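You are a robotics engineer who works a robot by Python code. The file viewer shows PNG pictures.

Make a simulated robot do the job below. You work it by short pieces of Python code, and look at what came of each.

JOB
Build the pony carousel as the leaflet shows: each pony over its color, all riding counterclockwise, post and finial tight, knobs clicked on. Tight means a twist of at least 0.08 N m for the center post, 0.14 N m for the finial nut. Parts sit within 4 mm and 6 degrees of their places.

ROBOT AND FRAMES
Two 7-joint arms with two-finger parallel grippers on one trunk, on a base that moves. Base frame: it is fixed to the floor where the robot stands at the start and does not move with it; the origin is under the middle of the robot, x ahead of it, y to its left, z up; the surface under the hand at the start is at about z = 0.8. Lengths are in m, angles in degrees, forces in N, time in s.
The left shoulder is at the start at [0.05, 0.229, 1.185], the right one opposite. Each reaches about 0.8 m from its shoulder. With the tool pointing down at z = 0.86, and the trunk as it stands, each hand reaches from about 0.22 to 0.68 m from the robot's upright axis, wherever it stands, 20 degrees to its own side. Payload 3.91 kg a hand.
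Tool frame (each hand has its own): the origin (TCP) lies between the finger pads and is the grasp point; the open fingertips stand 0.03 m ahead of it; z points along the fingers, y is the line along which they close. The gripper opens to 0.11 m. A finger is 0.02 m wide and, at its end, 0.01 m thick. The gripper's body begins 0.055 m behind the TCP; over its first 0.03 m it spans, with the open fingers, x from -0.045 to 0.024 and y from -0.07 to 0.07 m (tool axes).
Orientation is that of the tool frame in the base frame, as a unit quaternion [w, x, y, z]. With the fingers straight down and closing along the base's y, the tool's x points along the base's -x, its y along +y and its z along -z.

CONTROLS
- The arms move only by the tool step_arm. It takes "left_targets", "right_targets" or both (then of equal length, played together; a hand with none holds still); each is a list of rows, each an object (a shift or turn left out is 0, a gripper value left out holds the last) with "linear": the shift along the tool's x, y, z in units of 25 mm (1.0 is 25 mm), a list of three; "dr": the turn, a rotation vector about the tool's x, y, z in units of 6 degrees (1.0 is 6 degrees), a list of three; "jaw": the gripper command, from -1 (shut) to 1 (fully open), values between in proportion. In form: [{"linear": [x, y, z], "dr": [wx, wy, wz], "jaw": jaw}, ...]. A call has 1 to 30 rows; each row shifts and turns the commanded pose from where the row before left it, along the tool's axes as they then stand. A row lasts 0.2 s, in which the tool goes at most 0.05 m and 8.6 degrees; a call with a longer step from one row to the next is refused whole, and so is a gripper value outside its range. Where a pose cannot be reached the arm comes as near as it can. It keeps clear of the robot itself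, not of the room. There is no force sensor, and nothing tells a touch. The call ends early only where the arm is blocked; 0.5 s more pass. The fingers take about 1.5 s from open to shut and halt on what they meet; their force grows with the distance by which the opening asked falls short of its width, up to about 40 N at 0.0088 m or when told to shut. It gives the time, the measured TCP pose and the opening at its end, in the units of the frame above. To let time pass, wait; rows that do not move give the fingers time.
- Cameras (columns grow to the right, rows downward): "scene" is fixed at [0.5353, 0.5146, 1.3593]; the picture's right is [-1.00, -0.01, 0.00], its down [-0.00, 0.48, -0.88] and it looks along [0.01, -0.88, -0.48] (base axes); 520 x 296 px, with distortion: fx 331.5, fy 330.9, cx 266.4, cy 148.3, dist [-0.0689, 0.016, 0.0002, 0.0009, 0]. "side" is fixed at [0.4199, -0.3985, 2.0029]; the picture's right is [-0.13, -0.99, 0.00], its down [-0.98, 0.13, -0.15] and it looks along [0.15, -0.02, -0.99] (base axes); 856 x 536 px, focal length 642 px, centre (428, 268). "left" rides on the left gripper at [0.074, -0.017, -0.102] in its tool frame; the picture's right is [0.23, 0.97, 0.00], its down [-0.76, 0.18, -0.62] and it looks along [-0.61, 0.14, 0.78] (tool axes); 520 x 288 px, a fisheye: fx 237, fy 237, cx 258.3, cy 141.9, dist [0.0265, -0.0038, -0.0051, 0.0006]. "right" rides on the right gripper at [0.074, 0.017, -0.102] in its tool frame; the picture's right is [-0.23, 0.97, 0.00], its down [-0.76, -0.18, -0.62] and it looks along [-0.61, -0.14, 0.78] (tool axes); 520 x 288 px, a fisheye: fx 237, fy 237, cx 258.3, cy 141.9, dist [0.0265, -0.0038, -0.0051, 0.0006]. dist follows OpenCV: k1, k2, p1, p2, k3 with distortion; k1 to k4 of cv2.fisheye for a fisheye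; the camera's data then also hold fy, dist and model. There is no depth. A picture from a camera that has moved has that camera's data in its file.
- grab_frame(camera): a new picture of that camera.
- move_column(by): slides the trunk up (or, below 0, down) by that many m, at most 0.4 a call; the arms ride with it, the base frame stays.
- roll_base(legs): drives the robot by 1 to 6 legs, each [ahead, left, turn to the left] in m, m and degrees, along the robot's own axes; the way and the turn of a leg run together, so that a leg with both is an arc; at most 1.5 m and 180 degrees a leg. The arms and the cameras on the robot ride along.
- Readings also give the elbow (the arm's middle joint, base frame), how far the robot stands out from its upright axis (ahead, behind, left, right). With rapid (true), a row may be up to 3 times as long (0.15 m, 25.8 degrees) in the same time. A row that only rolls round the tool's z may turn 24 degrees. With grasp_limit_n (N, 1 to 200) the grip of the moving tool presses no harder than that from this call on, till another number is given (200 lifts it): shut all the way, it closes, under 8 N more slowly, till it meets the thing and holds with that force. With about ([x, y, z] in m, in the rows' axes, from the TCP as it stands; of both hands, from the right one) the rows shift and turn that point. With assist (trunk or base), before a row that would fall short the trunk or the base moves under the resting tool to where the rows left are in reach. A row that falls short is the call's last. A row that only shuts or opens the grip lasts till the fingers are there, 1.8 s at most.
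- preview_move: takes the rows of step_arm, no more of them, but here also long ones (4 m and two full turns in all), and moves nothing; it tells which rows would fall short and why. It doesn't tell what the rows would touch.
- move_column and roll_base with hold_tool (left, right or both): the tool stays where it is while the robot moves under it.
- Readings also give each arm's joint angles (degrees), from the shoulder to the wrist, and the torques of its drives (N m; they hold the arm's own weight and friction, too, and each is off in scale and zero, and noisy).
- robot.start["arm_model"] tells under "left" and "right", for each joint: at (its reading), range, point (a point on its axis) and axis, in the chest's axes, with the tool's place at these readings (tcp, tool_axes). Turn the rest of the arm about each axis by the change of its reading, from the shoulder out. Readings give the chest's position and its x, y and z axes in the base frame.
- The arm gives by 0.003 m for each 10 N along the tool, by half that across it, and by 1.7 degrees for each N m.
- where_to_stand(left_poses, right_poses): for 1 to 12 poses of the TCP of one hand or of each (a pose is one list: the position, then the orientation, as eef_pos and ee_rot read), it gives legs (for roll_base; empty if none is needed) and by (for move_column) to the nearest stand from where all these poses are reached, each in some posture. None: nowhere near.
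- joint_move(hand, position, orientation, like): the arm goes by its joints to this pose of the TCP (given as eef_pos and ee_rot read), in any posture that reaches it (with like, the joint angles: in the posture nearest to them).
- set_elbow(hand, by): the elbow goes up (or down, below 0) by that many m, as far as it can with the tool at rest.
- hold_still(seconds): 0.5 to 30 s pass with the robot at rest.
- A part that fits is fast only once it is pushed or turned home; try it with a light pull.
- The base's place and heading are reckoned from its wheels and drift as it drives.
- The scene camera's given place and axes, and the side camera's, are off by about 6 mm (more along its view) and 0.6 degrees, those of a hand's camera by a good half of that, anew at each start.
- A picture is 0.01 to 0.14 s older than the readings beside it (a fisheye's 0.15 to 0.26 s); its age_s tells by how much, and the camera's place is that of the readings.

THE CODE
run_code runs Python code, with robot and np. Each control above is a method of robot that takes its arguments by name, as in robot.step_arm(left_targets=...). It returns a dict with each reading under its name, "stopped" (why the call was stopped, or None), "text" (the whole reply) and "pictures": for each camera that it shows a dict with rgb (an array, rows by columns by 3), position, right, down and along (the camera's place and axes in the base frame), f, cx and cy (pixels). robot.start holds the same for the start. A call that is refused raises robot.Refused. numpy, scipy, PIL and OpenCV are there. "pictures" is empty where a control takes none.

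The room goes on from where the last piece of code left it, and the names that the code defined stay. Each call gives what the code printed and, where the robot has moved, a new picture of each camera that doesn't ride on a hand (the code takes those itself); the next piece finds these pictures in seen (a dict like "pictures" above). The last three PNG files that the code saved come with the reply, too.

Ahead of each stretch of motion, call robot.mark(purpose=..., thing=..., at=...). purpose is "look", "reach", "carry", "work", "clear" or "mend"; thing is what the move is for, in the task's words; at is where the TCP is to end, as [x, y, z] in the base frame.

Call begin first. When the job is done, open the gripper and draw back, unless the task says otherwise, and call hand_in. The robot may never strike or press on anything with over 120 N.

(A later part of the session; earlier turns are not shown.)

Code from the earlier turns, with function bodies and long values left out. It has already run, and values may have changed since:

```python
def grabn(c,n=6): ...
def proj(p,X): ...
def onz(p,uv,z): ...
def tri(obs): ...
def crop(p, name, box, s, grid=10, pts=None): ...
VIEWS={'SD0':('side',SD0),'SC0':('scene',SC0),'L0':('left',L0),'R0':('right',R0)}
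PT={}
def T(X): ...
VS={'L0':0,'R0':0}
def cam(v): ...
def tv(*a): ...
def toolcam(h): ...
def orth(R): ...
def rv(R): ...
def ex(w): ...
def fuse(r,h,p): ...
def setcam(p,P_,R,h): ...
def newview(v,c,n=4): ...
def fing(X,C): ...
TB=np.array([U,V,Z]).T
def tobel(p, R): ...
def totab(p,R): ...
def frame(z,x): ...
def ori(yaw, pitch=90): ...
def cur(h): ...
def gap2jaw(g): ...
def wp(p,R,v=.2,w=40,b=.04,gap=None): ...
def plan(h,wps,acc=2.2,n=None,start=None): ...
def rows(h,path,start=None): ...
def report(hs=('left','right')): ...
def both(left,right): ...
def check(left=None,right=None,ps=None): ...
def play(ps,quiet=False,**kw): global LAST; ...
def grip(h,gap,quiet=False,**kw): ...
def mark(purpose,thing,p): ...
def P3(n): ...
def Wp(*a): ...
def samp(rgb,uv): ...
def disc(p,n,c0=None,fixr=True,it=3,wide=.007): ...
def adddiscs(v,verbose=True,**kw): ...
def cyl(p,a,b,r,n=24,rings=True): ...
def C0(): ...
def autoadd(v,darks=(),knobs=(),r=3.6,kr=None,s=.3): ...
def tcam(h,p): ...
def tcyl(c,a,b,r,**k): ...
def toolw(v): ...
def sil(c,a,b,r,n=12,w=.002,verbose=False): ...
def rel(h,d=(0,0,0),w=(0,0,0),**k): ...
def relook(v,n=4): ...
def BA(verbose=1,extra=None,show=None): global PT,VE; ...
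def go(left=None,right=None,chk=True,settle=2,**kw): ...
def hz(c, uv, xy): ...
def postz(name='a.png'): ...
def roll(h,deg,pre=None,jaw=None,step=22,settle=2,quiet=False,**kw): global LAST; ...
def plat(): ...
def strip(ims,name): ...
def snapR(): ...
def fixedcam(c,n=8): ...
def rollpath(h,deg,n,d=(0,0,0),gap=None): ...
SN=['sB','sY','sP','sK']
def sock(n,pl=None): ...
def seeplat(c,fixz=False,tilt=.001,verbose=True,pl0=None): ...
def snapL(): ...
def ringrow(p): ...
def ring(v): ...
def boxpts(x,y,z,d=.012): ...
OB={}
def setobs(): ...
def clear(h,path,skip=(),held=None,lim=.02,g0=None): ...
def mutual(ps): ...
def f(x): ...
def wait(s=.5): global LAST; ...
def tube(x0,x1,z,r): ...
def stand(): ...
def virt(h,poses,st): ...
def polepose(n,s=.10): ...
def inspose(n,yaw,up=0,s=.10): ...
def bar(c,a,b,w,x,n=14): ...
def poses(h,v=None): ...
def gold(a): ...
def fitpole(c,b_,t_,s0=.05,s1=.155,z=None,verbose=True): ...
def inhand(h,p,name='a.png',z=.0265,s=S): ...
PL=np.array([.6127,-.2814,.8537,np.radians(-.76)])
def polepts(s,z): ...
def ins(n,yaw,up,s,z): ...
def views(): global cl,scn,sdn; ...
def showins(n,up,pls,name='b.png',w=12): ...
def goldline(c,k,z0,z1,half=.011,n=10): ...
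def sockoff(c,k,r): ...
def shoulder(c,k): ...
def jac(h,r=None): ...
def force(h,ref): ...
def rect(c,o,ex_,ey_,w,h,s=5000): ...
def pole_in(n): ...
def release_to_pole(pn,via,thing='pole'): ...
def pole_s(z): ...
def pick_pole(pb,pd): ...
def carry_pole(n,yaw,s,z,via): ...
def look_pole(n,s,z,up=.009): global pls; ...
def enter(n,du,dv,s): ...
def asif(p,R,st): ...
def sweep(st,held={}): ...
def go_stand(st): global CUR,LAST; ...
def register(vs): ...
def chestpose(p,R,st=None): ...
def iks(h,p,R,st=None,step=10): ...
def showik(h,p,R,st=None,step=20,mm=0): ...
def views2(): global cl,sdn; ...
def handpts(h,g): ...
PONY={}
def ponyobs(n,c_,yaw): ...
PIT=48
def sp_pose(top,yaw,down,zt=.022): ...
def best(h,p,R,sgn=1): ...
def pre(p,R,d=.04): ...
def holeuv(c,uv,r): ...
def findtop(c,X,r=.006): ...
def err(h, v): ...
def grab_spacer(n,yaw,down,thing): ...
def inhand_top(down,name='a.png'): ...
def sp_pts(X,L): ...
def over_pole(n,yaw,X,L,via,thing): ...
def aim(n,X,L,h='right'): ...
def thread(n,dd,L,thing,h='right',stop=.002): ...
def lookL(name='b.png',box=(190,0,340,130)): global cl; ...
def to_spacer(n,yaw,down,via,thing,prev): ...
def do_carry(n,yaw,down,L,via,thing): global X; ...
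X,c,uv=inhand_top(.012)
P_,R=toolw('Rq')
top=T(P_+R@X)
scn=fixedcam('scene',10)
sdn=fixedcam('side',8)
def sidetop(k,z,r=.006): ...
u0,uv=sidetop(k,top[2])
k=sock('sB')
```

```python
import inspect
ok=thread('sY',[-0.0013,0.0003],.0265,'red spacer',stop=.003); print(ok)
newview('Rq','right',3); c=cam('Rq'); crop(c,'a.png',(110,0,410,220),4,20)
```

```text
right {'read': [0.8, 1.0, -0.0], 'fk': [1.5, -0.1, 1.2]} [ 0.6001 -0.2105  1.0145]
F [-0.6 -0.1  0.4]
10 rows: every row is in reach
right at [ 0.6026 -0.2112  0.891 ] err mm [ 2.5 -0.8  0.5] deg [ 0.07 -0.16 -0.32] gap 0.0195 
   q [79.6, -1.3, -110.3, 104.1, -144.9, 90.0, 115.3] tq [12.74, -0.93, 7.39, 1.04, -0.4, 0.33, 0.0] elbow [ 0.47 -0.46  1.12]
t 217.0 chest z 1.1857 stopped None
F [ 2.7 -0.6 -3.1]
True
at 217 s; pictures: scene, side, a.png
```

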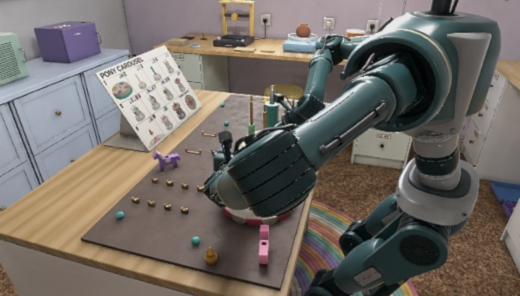

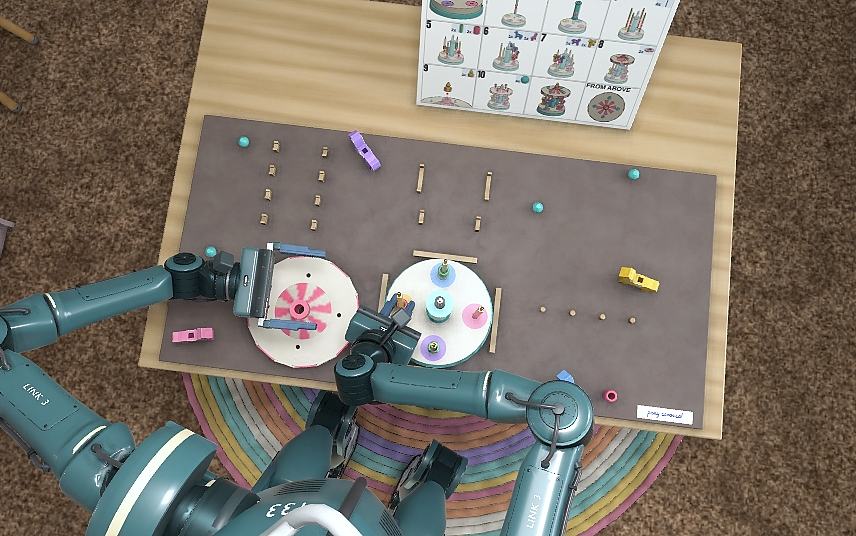

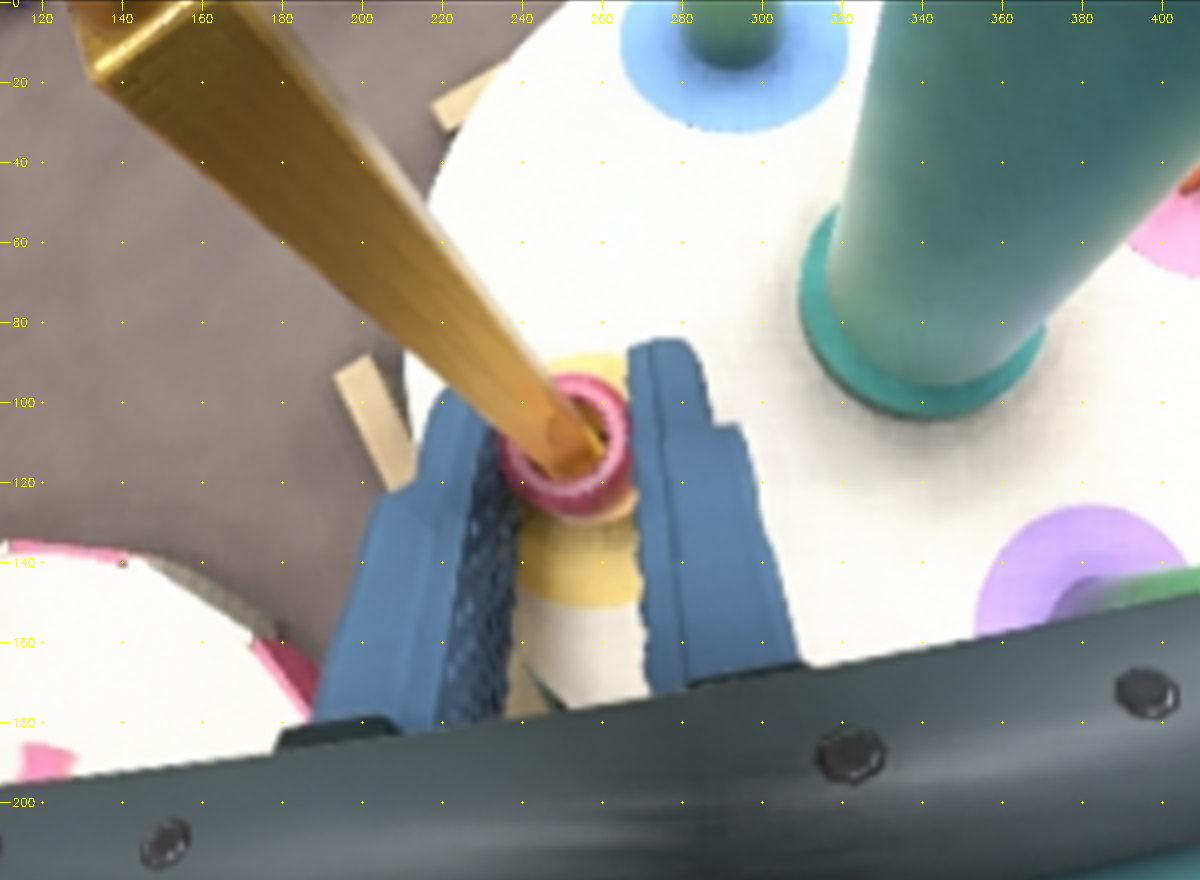

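```python
OB['spY']=(*sock('sY')[:2],.01,.85,PL[2]+.0265)
p0,R0_=cur('right'); pg,Rg=sp_pose(T(PT['r1']),15,.009); print(pg,pre(pg,Rg,.04))
via=[wp([.53,-.205,1.02],ori(-15,50),b=.04),wp([.51,-.30,1.05],ori(-5,55),b=.05),wp([.47,-.52,.97],ori(10,50),b=.06)]
rw=[wp(pre(p0,R0_,.04),R0_,v=.12,b=.015,gap=.034)]+via+[wp(pre(pg,Rg,.04),Rg)]
ps=both(None,rw); clear('right',ps['right']); mutual(ps); check(ps=ps)
```

```text
[ 0.48809349 -0.60875014  0.84125967] [ 0.46224027 -0.61567749  0.87098546]
right clearances: {'finger-base': (9, 0), 'finger-sleeve': (15, 0), 'finger-polesY': (11, 0), 'finger-spY': (6, 0), 'body-polesP': (18, 0), 'camera-polesY': (9, 0), 'finger-polesP': (6, 6), 'finger-hB4': (13, 16)}
hands apart 43 at row 0
19 rows: right hand would fall short: row 10, 11, 12, 13, 14, 15, 16, 17, 18 (row 10: joint 4 at its end (1 is at the shoulder); short by 0.036 m and 2.0 degrees; another posture of the arm reaches the last pose; with assist the robot looks for a place from which the rows are in reach)
at 217 s; pictures: scene, side
```

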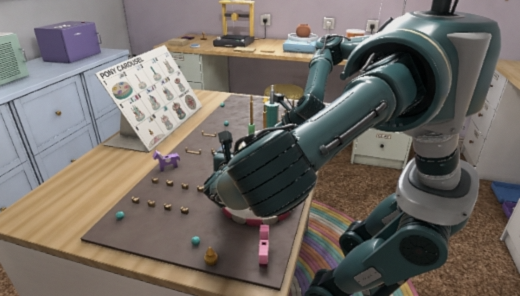

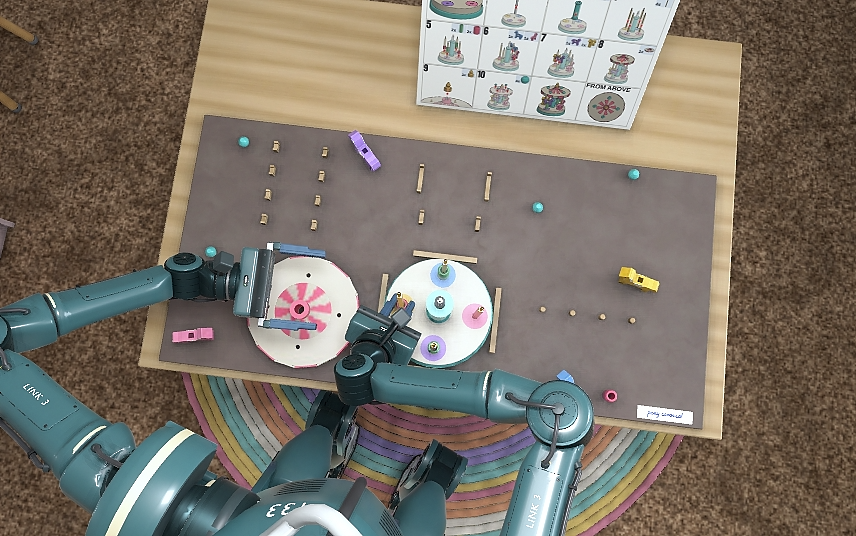

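```python
via=[wp([.56,-.20,1.05],ori(-15,52),b=.04),wp([.585,-.27,1.10],ori(-5,58),b=.04),wp([.585,-.40,1.085],ori(5,58),b=.05),wp([.49,-.60,.94],ori(15,50),b=.05)]
rw=[wp(pre(p0,R0_,.04),R0_,v=.12,b=.015,gap=.034)]+via+[wp(pre(pg,Rg,.04),Rg)]
ps=both(None,rw); clear('right',ps['right']); mutual(ps); check(ps=ps)
for p,R,j in ps['right'][::2]: print(p.round(3), round(np.linalg.norm(p-R[:,2]*.19-[.171,-.387,1.185]),3))
```

```text
right clearances: {'finger-base': (9, 0), 'finger-sleeve': (15, 0), 'finger-polesY': (11, 0), 'finger-spY': (6, 0), 'body-polesP': (18, 0), 'camera-polesY': (9, 0), 'finger-post': (17, 7), 'finger-hB4': (19, 21)}
hands apart 43 at row 0
22 rows: every row is in reach
[ 0.596 -0.209  0.895] 0.402
[ 0.574 -0.202  0.929] 0.378
[ 0.566 -0.201  1.001] 0.357
[ 0.57  -0.227  1.069] 0.344
[ 0.585 -0.295  1.096] 0.335
[ 0.584 -0.372  1.087] 0.319
[ 0.566 -0.439  1.057] 0.3
[ 0.539 -0.497  1.014] 0.289
[ 0.511 -0.555  0.972] 0.305
[ 0.482 -0.603  0.92 ] 0.336
[ 0.464 -0.614  0.877] 0.353
at 217 s; pictures: scene, side
```

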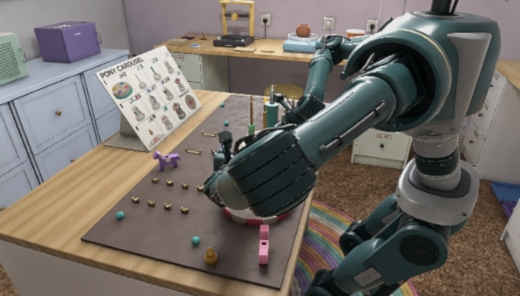

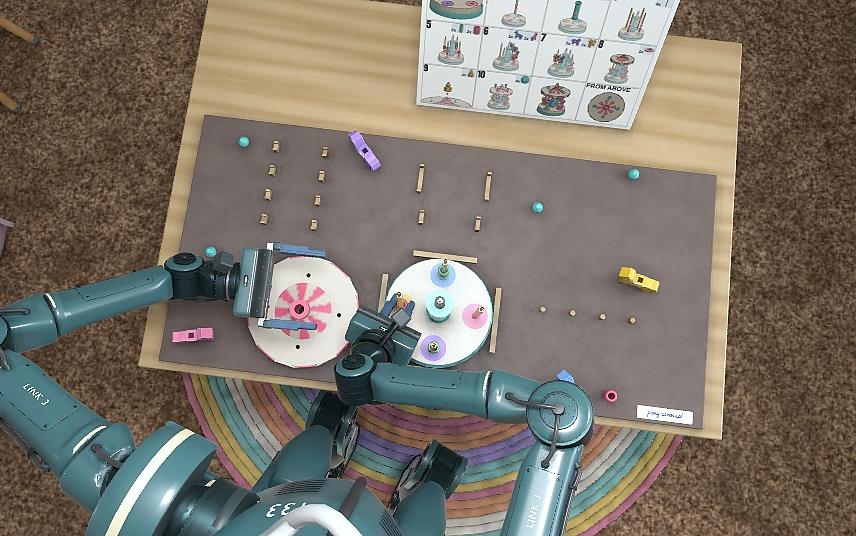

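```python
via=[wp([.56,-.20,1.06],ori(-15,52),b=.04),wp([.585,-.27,1.11],ori(-5,58),b=.04),wp([.59,-.40,1.09],ori(5,58),b=.05),wp([.495,-.60,.94],ori(15,50),b=.05)]
to_spacer('r1',15,.009,via,'red spacer','red spacer')
c=cam('Rp'); top=findtop(c,T(PT['r1'])); crop(c,'a.png',(130,0,390,200),4,20,pts=proj(c,Wp(top,PONY['hB'][0])))
```

```text
right clearances: {'finger-base': (9, 0), 'finger-sleeve': (15, 0), 'finger-polesY': (11, 0), 'finger-spY': (6, 0), 'body-polesP': (18, 0), 'camera-polesY': (9, 0), 'finger-hB4': (19, 21)}
22 rows: every row is in reach
top [ 0.5015 -0.6055  0.8339] moved [-0.8 -0.6  0. ] r mm 6.05
at 223 s; pictures: scene, side, a.png
```

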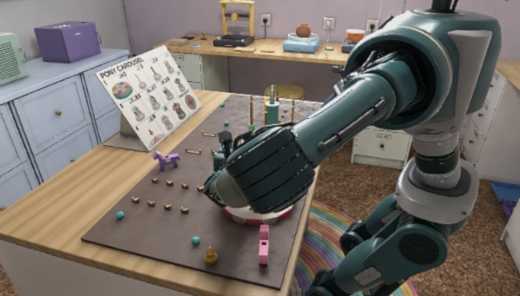

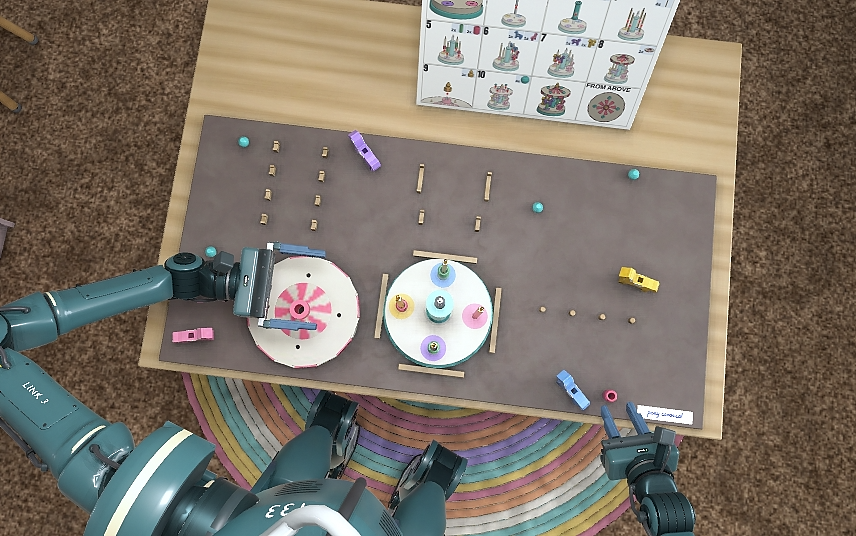

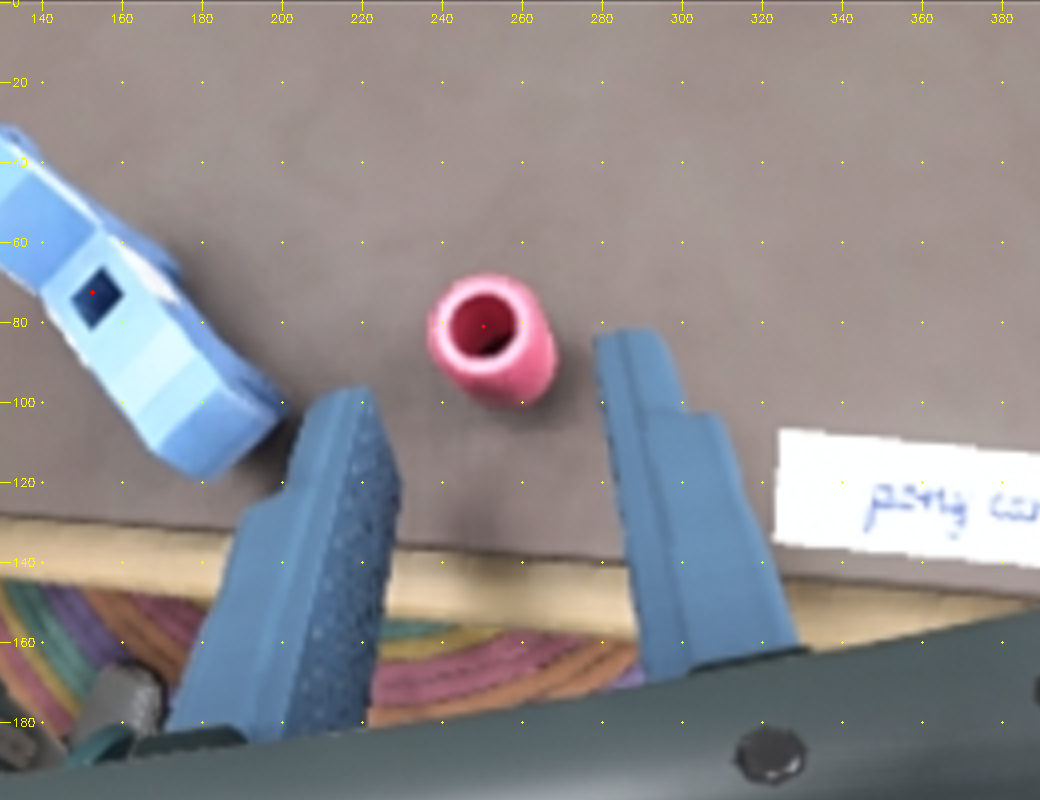

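```python
VIEWS['B1']=VIEWS['Rp']; VS['B1']=VS['Rp']
pg,Rg=sp_pose(top,15,.009); b=clear('right',plan('right',[wp(pg,Rg,v=.07)]),skip=('r1',))
assert all(d>.003 for k,(d,i) in b.items())
grab_spacer('r1',15,.009,'red spacer'); newview('B2','right',3)
via=[wp([.525,-.53,1.00],ori(35,PIT),b=.05),wp([.585,-.40,1.065],ori(62,PIT),b=.03)]
dd=do_carry('sK',70,.009,.0265,via,'red spacer')
sdn=fixedcam('side'); k=sock('sK'); sidetop(k,PL[2]+.161+.0265)
lookL()
```

```text
right clearances: {'finger-hB4': (12, 3), 'finger-mat': (5, 3)}
top [ 0.5015 -0.6055  0.8339] moved [-0.8 -0.6  0. ] r mm 6.05
right at [ 0.4887 -0.61    0.843 ] err mm [ 2.2 -1.2  1.4] deg [ 0.09  0.19 -0.08] gap 0.0199 
   q [54.4, 82.2, -92.2, 110.2, -110.8, 15.3, 1.5] tq [7.41, 6.62, 6.89, 1.56, 0.04, -0.73, 0.02] elbow [ 0.13 -0.69  1.15]
t 224.7 chest z 1.1879 stopped None
in hand [-0.   0.7 -0. ] r 6.38
right clearances: {'finger-mat': (7, 0), 'held-mat': (3, 0), 'held-polesK': (8, 14), 'finger-polesK': (11, 14)}
hands apart 266 at row 14
15 rows: every row is in reach
right at [ 0.606  -0.3608  1.0477] err mm [-0.1 -0.  -0.8] deg [-0.   -0.17 -0.55] gap 0.0198 
   q [83.8, 46.1, -80.9, 105.4, -70.7, 59.4, -34.5] tq [13.9, 0.5, 8.36, 0.64, 0.2, -0.64, 0.06] elbow [ 0.33 -0.66  1.17]
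t 228.3 chest z 1.1842 stopped None
plat [ 0.6126 -0.2802  0.8537] turn -0.74 d mm [-0.1  1.2  0. ] sd [0.7 1.6 3. ] ['sB'] cost 0.0
right {'read': [-0.1, -0.0, -0.8], 'fk': [-1.2, -0.7, 1.0], 'cam': [-0.0, -1.3, 1.8]} [ 0.6061 -0.3608  1.0485]
pole minus part [-0.1  1.7] bottom above tip 5.9
Traceback (most recent call last):
  File "code92", line 7, in <module>
    sdn=fixedcam('side'); k=sock('sK'); sidetop(k,PL[2]+.161+.0265)
                                        ~~~~~~~^^^^^^^^^^^^^^^^^^^^
  File "code81", line 6, in sidetop
    X0=np.array([k[0],k[1],z]); u0=proj(sdn,TB@X0)[0]; uv,rp=holeuv(sdn,u0,r/np.linalg.norm(TB@X0-sdn['position'])*642); print('side: part minus pole',((T(onz(sdn,uv,z)[0])-X0)*1e3).round(1)); return u0,uv
                                                             ~~~~~~^^^^^^^^^^^^^^^^^^^^^^^^^^^^^^^^^^^^^^^^^^^^^^^^^^^^
  File "code77", line 6, in holeuv
    lo=np.percentile(G[d<r*.9],40); hi=np.percentile(G[(d>r*1.15)&(d<r*1.45)],60); w=np.clip(((hi-G)/(hi-lo)-.25)/.3,0,1)*(d<r*1.4)
IndexError: index -1 is out of bounds for axis 0 with size 0
at 228 s; pictures: scene, side, a.png
```

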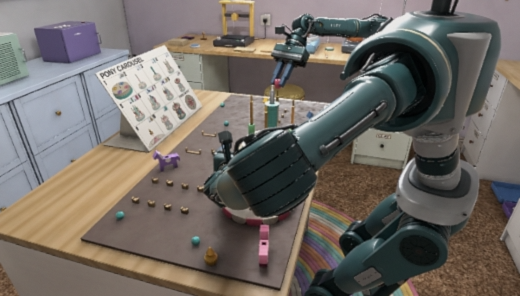

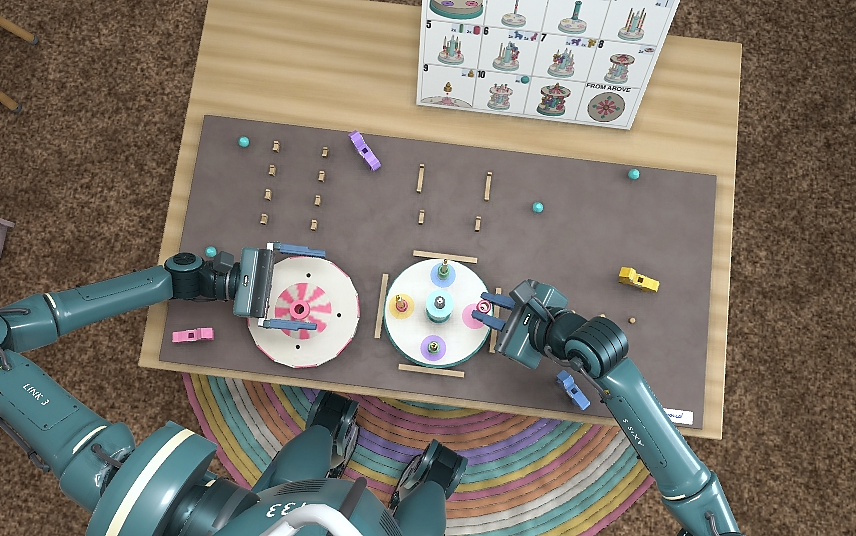

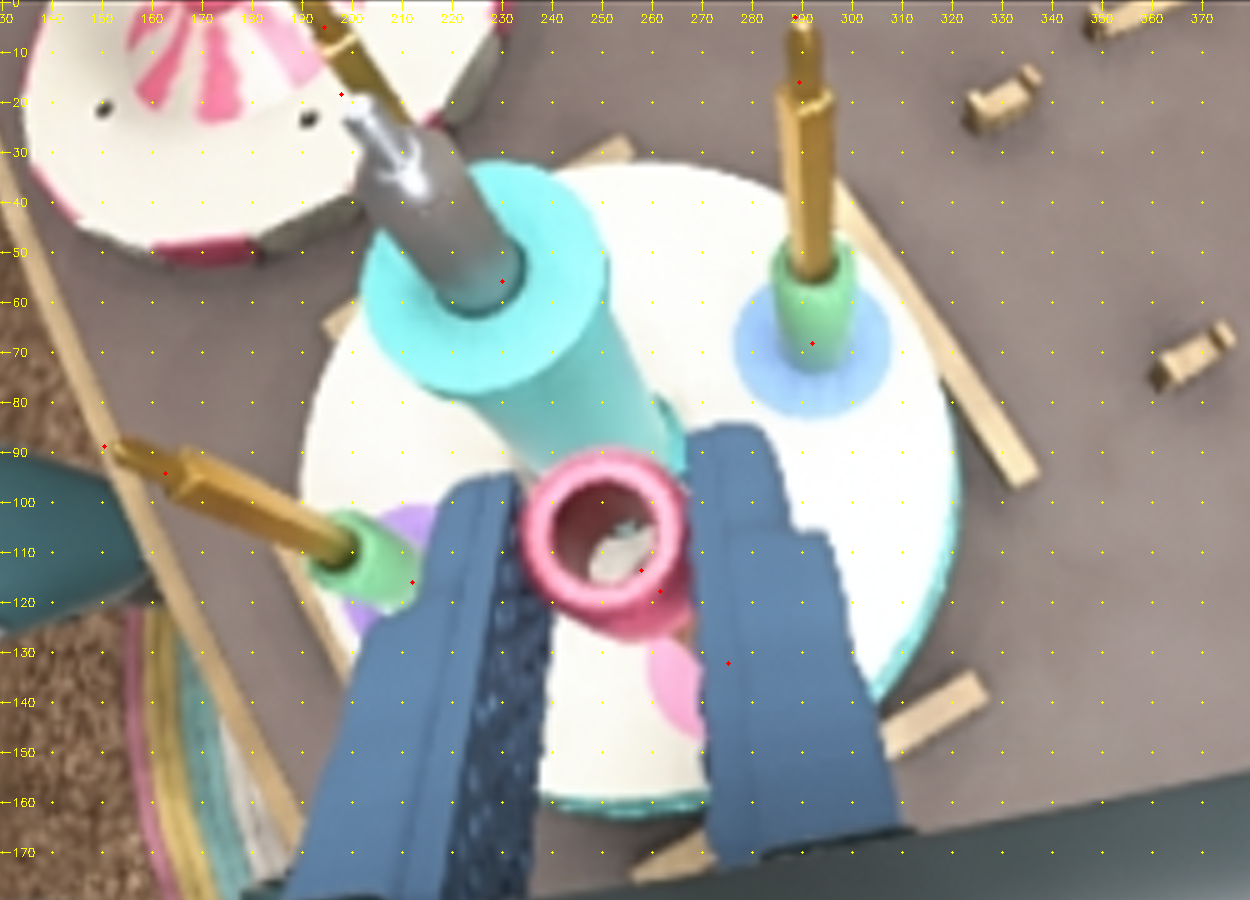

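```python
def holeuv(c,uv,r):
    g=c['rgb'].astype(float).mean(2); u,v=uv
    for i in range(4):
        y,x=np.mgrid[int(v-r*1.6):int(v+r*1.6)+2,int(u-r*1.6):int(u+r*1.6)+2]; y=np.clip(y,0,g.shape[0]-1); d=np.hypot(x-u,y-v); G=g[y,x]
        lo=np.percentile(G[d<r*.9],40); hi=np.percentile(G[(d>r*1.15)&(d<r*1.45)],60); w=np.clip(((hi-G)/(hi-lo)-.25)/.3,0,1)*(d<r*1.4)
        u,v=(w*x).sum()/w.sum(),(w*y).sum()/w.sum()
    return np.array([u,v]),np.sqrt(w.sum()/np.pi)
sdn=fixedcam('side'); k=sock('sK')
u0=proj(sdn,TB@(k+[0,0,.161+.0265]))[0]
crop(sdn,'a.png',(385,255,505,370),9,10,pts=proj(sdn,Wp(*([sock(m)+[0,0,.155] for m in SN]+[k+[0,0,.161+.0265],PL[:3]+[0,0,.194]]))))
newview('Lo','left',4); cl=cam('Lo'); crop(cl,'b.png',(200,0,330,120),8,10,pts=proj(cl,Wp(*([sock(m)+[0,0,.155] for m in SN]+[k+[0,0,.161+.0265],k+[0,0,.161],PL[:3]+[0,0,.194]]))))
sc=fixedcam('scene'); crop(sc,'c.png',(240,55,305,130),12,10,pts=proj(sc,Wp(*([sock(m)+[0,0,.155] for m in SN]+[k+[0,0,.161+.0265],k+[0,0,.161],PL[:3]+[0,0,.194]]))))
```

```text
at 228 s; pictures: a.png, b.png, c.png
```

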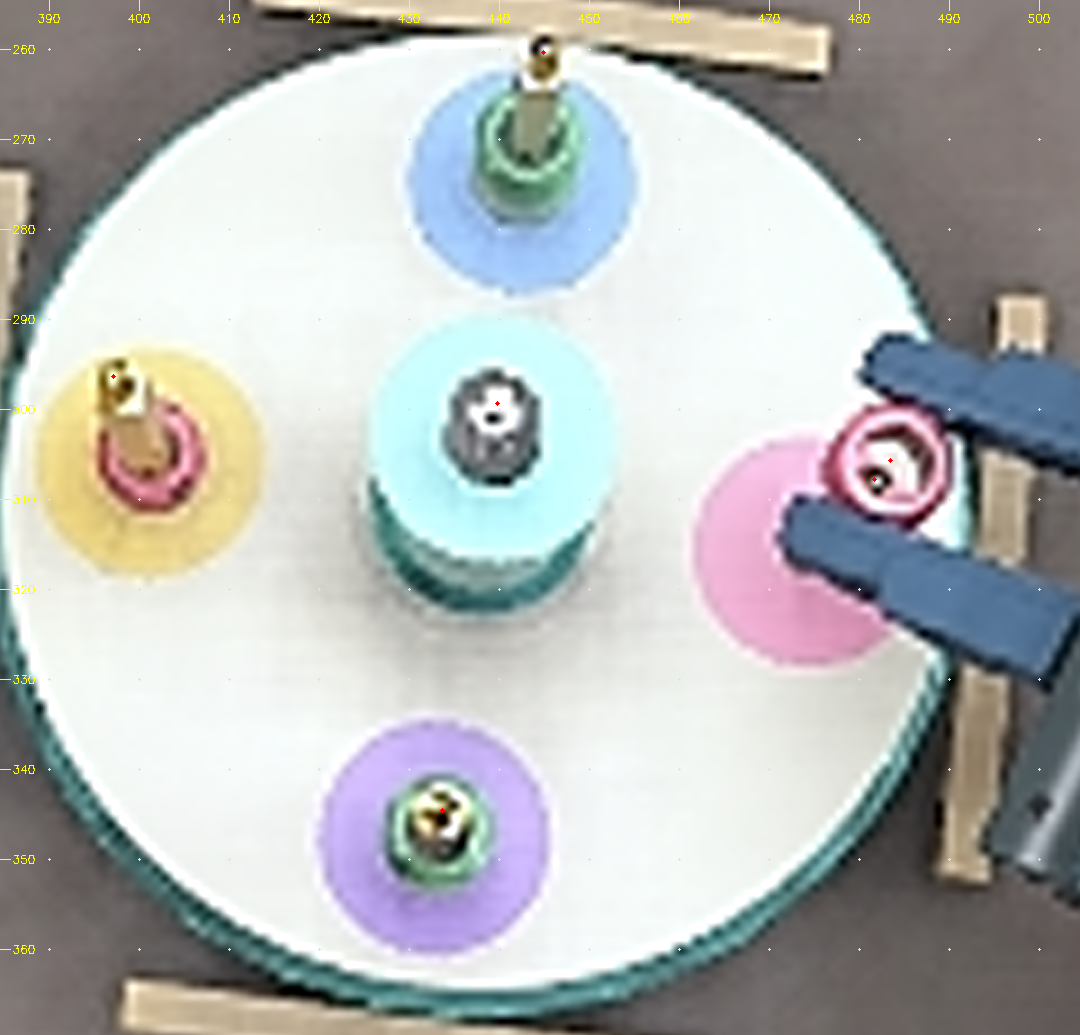

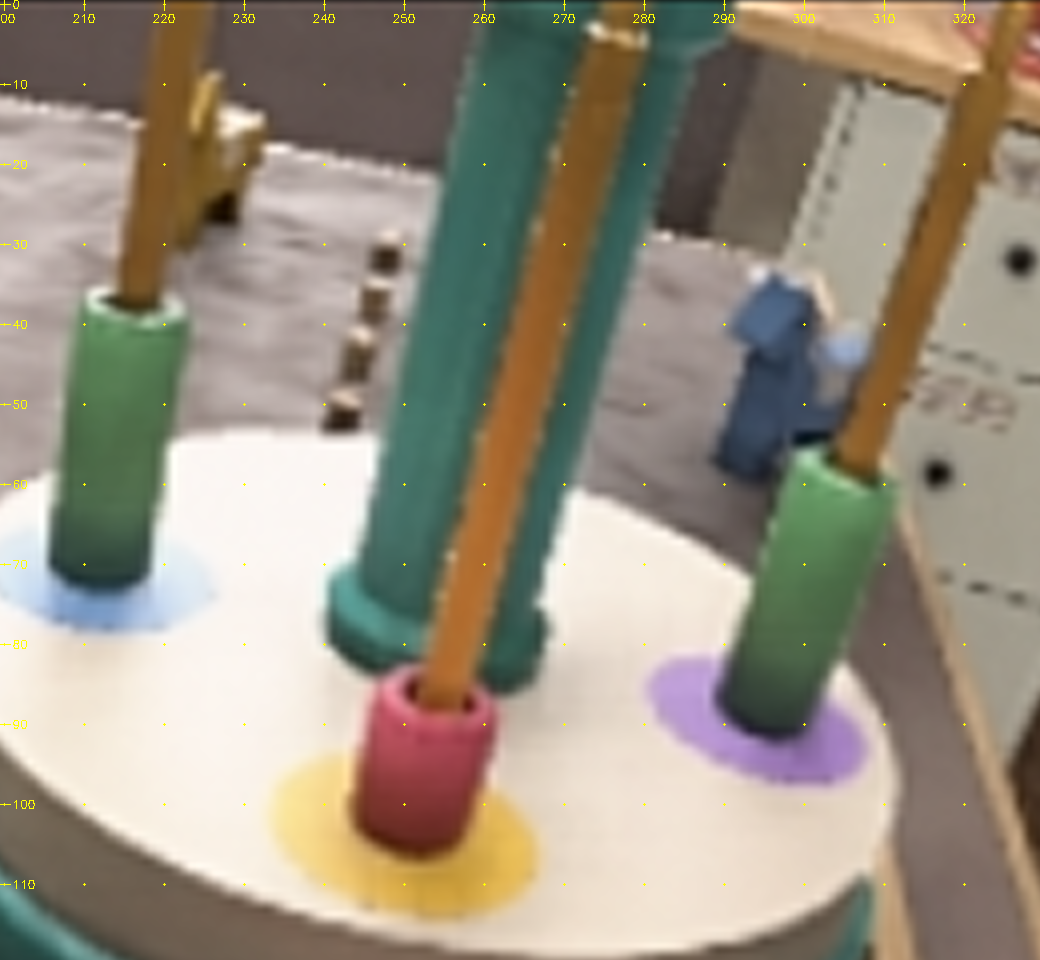

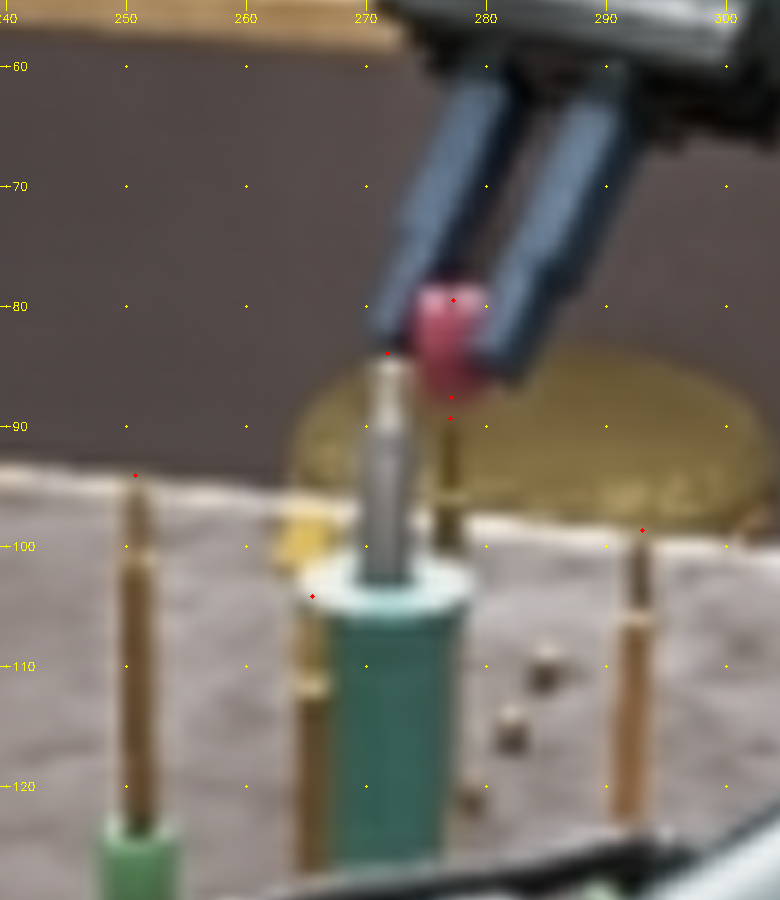

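```python
ok=thread('sK',[0.0002,0.0005],.0265,'red spacer',stop=.002); print(ok)
newview('Rq','right',3); c=cam('Rq'); crop(c,'a.png',(110,0,410,220),3,20)
OB['spK']=(*sock('sK')[:2],.01,.85,PL[2]+.0265)
crop(cam('B1'),'b.png',(80,0,220,130),8,10)
crop(cam('B2'),'c.png',(40,0,220,170),6,10)
```

```text
right {'read': [1.5, 0.2, 1.6], 'fk': [0.3, -0.7, 1.3]} [ 0.6063 -0.3603  1.0145]
F [ 0.4  0.4 -0.5]
10 rows: every row is in reach
right at [ 0.6074 -0.3579  0.8894] err mm [ 1.1  2.4 -0.1] deg [-0.1  -0.12 -0.44] gap 0.0198 
   q [67.0, 42.7, -87.7, 97.5, -79.3, 45.7, -46.4] tq [13.4, 2.1, 7.93, 2.15, 0.23, -0.58, 0.06] elbow [ 0.33 -0.64  1.1 ]
t 232.2 chest z 1.1863 stopped None
F [ 1.6  0.3 -1. ]
True
at 232 s; pictures: scene, side, a.png, b.png, c.png
```

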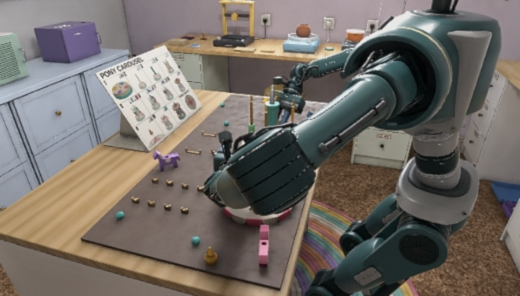

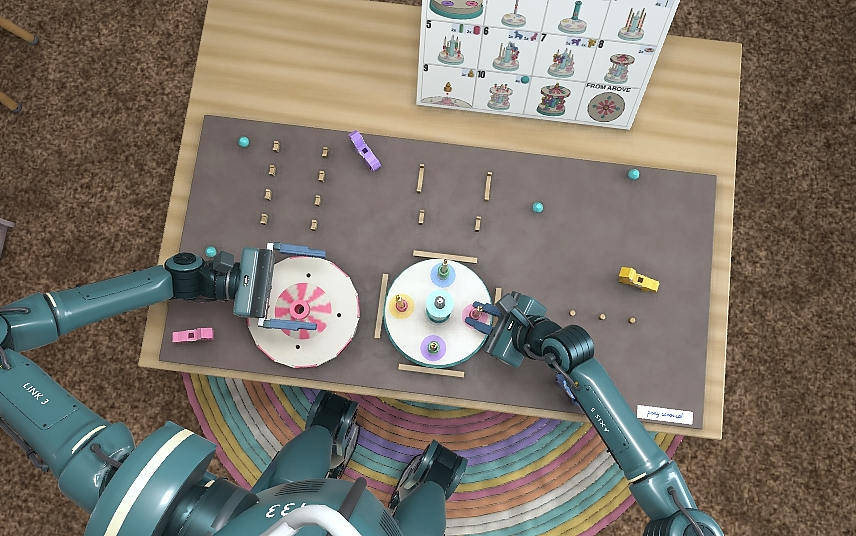

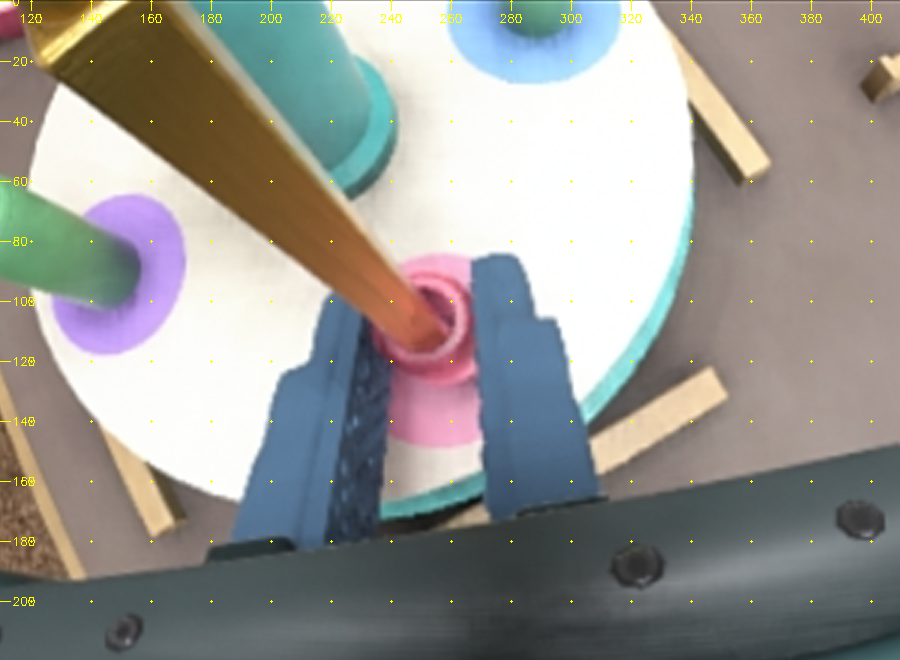

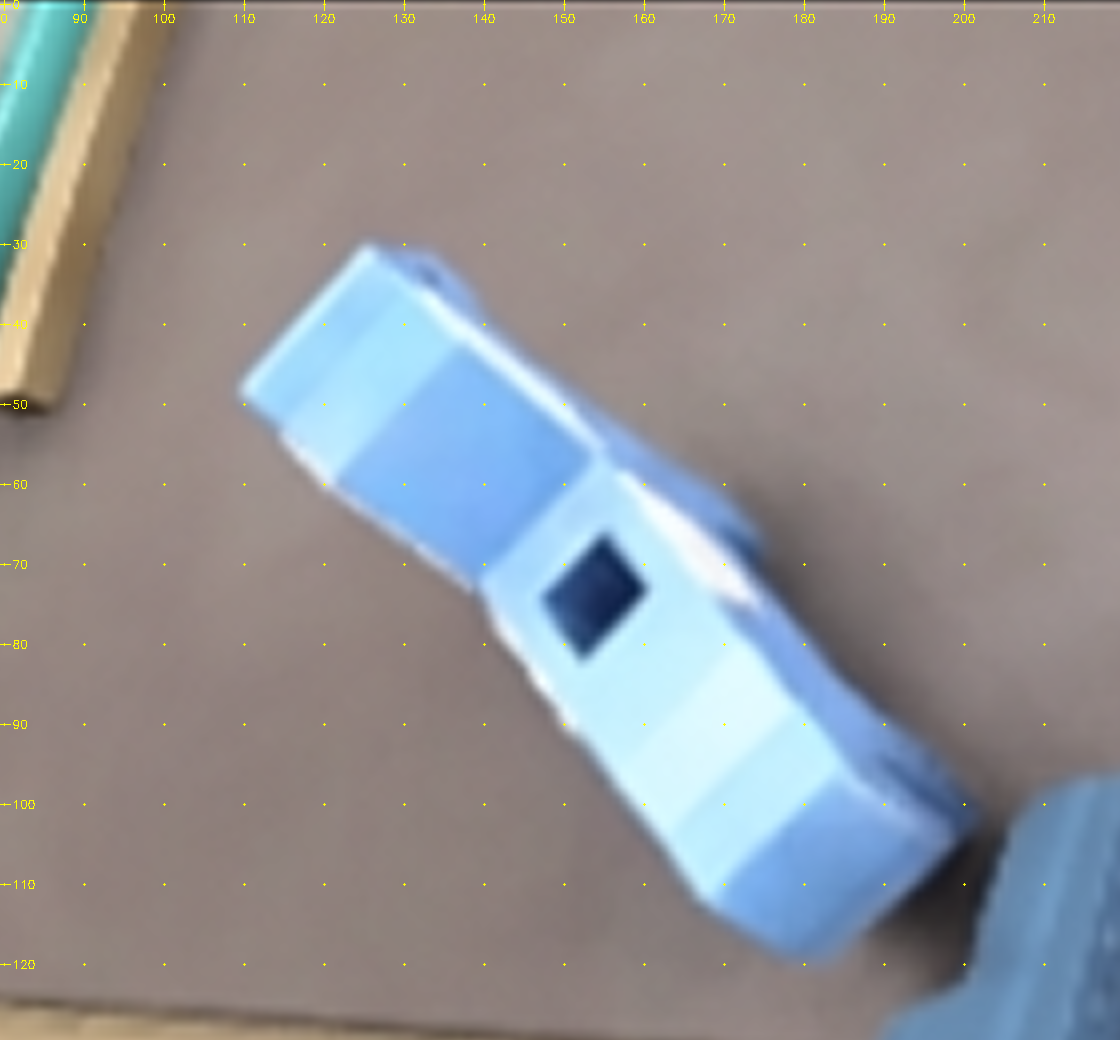

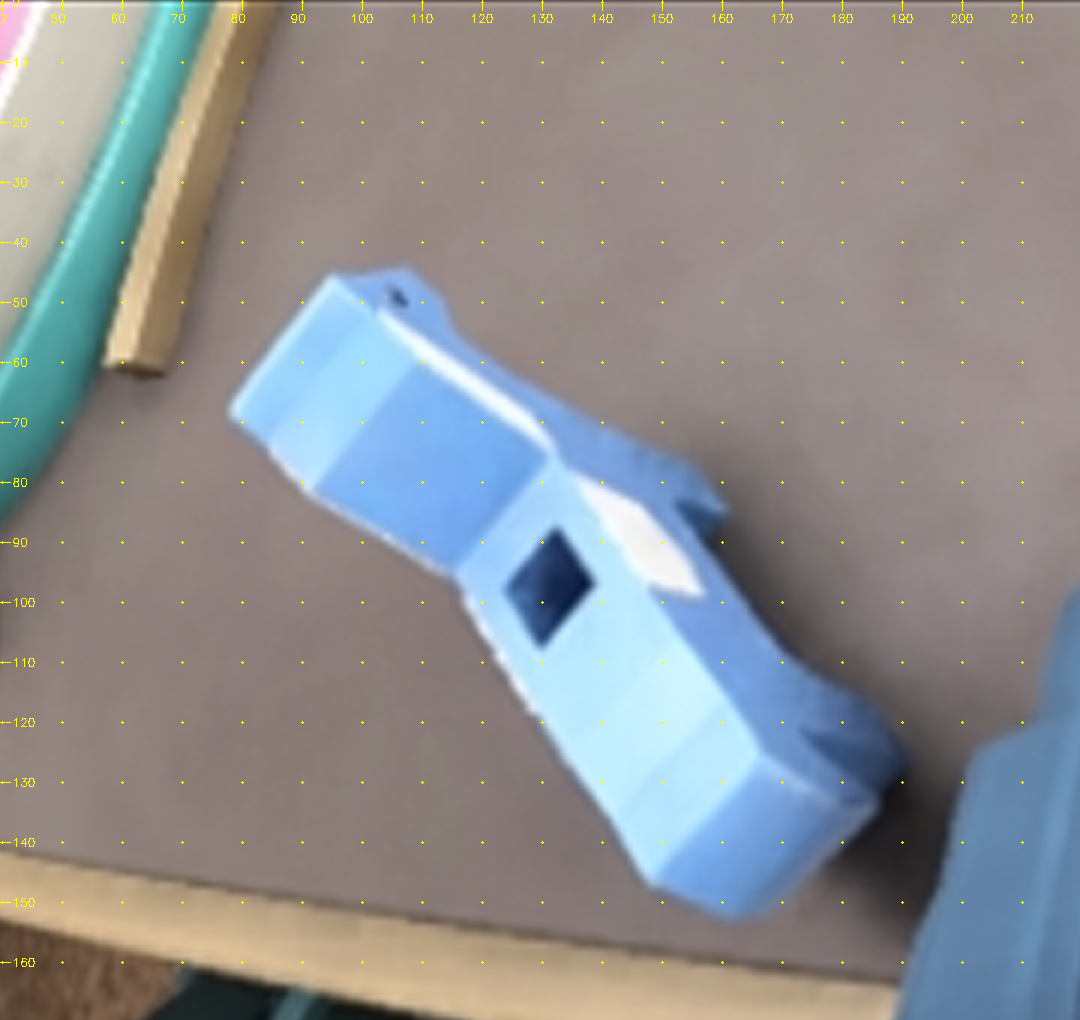

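```python
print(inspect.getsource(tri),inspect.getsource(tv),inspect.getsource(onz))
F1={'h1':(155.1,66.1),'h2':(160.5,73.3),'h3':(152.4,82.0),'h4':(147.1,74.4),'earR':(125.5,29.9),'earL':(109.3,48.3),'neckR':(154.1,56.4),'neckL':(139.3,72.6),'rumpR':(184.3,96),'rumpL':(167.4,112.4),'tailR':(198.9,103.9),'tailL':(180.8,120.1)}
F2={'h1':(132.2,87.0),'h2':(138.7,96.7),'h3':(129.7,107.5),'h4':(123.5,97.3),'earR':(95,45),'earL':(77.7,68.2),'neckR':(131.7,74.8),'neckL':(115.3,95.8),'rumpR':(166.5,125),'rumpL':(147.8,147.2),'tailR':(185.8,133.2),'tailL':(163.2,152.8)}
c1,c2=cam('B1'),cam('B2'); print(T(c1['position']),T(c2['position']))
Q={}
for k in F1:
    r=tri([(c1,F1[k]),(c2,F2[k])]); X=r[0] if isinstance(r,tuple) else r; Q[k]=T(X); print(k,Q[k].round(4),r[1] if isinstance(r,tuple) else '')
for z in(.845,.85,.855):
  for c,F in((c1,F1),(c2,F2)):
    H=np.array([T(onz(c,F[k],z)[0]) for k in('h1','h2','h3','h4')]); print(z,H.mean(0).round(4),[round(np.linalg.norm(H[i]-H[(i+1)%4])*1e3,1) for i in range(4)],[round(np.degrees(np.arctan2(*(H[i]-H[(i+1)%4])[1::-1])),1) for i in range(4)])
sd=fixedcam('side'); crop(sd,'a.png',(545,360,600,420),16,10,pts=proj(sd,Wp(*Q.values())))
sc=fixedcam('scene'); crop(sc,'b.png',(140,135,195,185),18,10)
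```

```text
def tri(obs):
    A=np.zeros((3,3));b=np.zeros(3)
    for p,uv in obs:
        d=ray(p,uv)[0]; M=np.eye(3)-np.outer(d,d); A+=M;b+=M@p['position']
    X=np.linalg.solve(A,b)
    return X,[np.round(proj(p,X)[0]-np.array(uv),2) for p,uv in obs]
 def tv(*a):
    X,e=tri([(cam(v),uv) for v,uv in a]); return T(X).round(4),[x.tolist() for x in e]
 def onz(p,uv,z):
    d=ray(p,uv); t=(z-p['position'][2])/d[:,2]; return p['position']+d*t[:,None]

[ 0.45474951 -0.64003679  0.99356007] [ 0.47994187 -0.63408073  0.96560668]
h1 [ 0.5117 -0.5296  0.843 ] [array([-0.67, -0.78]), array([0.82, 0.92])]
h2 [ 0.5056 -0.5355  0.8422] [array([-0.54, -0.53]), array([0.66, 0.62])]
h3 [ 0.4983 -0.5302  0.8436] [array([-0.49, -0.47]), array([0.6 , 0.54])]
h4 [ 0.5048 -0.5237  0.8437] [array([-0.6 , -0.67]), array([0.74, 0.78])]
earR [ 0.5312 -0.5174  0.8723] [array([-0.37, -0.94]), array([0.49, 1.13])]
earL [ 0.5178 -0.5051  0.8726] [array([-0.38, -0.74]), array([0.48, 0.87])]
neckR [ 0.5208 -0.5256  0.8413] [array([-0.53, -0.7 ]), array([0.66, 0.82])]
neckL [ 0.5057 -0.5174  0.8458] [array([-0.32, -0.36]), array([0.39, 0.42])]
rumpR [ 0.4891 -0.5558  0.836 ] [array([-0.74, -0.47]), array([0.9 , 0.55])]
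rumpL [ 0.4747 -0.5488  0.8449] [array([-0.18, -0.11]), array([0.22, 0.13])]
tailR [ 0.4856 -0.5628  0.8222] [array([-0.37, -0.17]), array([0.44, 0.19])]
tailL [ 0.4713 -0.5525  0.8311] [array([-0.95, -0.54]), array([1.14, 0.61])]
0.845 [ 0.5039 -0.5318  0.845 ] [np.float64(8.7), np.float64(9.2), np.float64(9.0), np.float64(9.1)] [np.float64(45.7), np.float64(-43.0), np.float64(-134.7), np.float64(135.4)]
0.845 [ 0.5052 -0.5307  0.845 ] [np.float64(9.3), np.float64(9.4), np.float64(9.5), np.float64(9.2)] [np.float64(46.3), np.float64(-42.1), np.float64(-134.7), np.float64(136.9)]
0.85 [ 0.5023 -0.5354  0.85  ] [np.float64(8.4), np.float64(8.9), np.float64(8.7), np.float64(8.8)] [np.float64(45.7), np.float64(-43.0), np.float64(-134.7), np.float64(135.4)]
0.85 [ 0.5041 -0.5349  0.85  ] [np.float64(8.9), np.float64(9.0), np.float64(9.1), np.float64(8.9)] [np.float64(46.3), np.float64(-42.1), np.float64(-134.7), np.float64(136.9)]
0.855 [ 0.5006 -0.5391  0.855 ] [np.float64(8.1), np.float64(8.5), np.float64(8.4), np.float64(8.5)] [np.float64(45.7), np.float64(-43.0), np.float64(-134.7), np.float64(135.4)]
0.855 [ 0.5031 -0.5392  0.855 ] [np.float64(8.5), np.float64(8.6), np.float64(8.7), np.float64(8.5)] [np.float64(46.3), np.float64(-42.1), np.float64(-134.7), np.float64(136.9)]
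at 232 s; pictures: a.png, b.png
```

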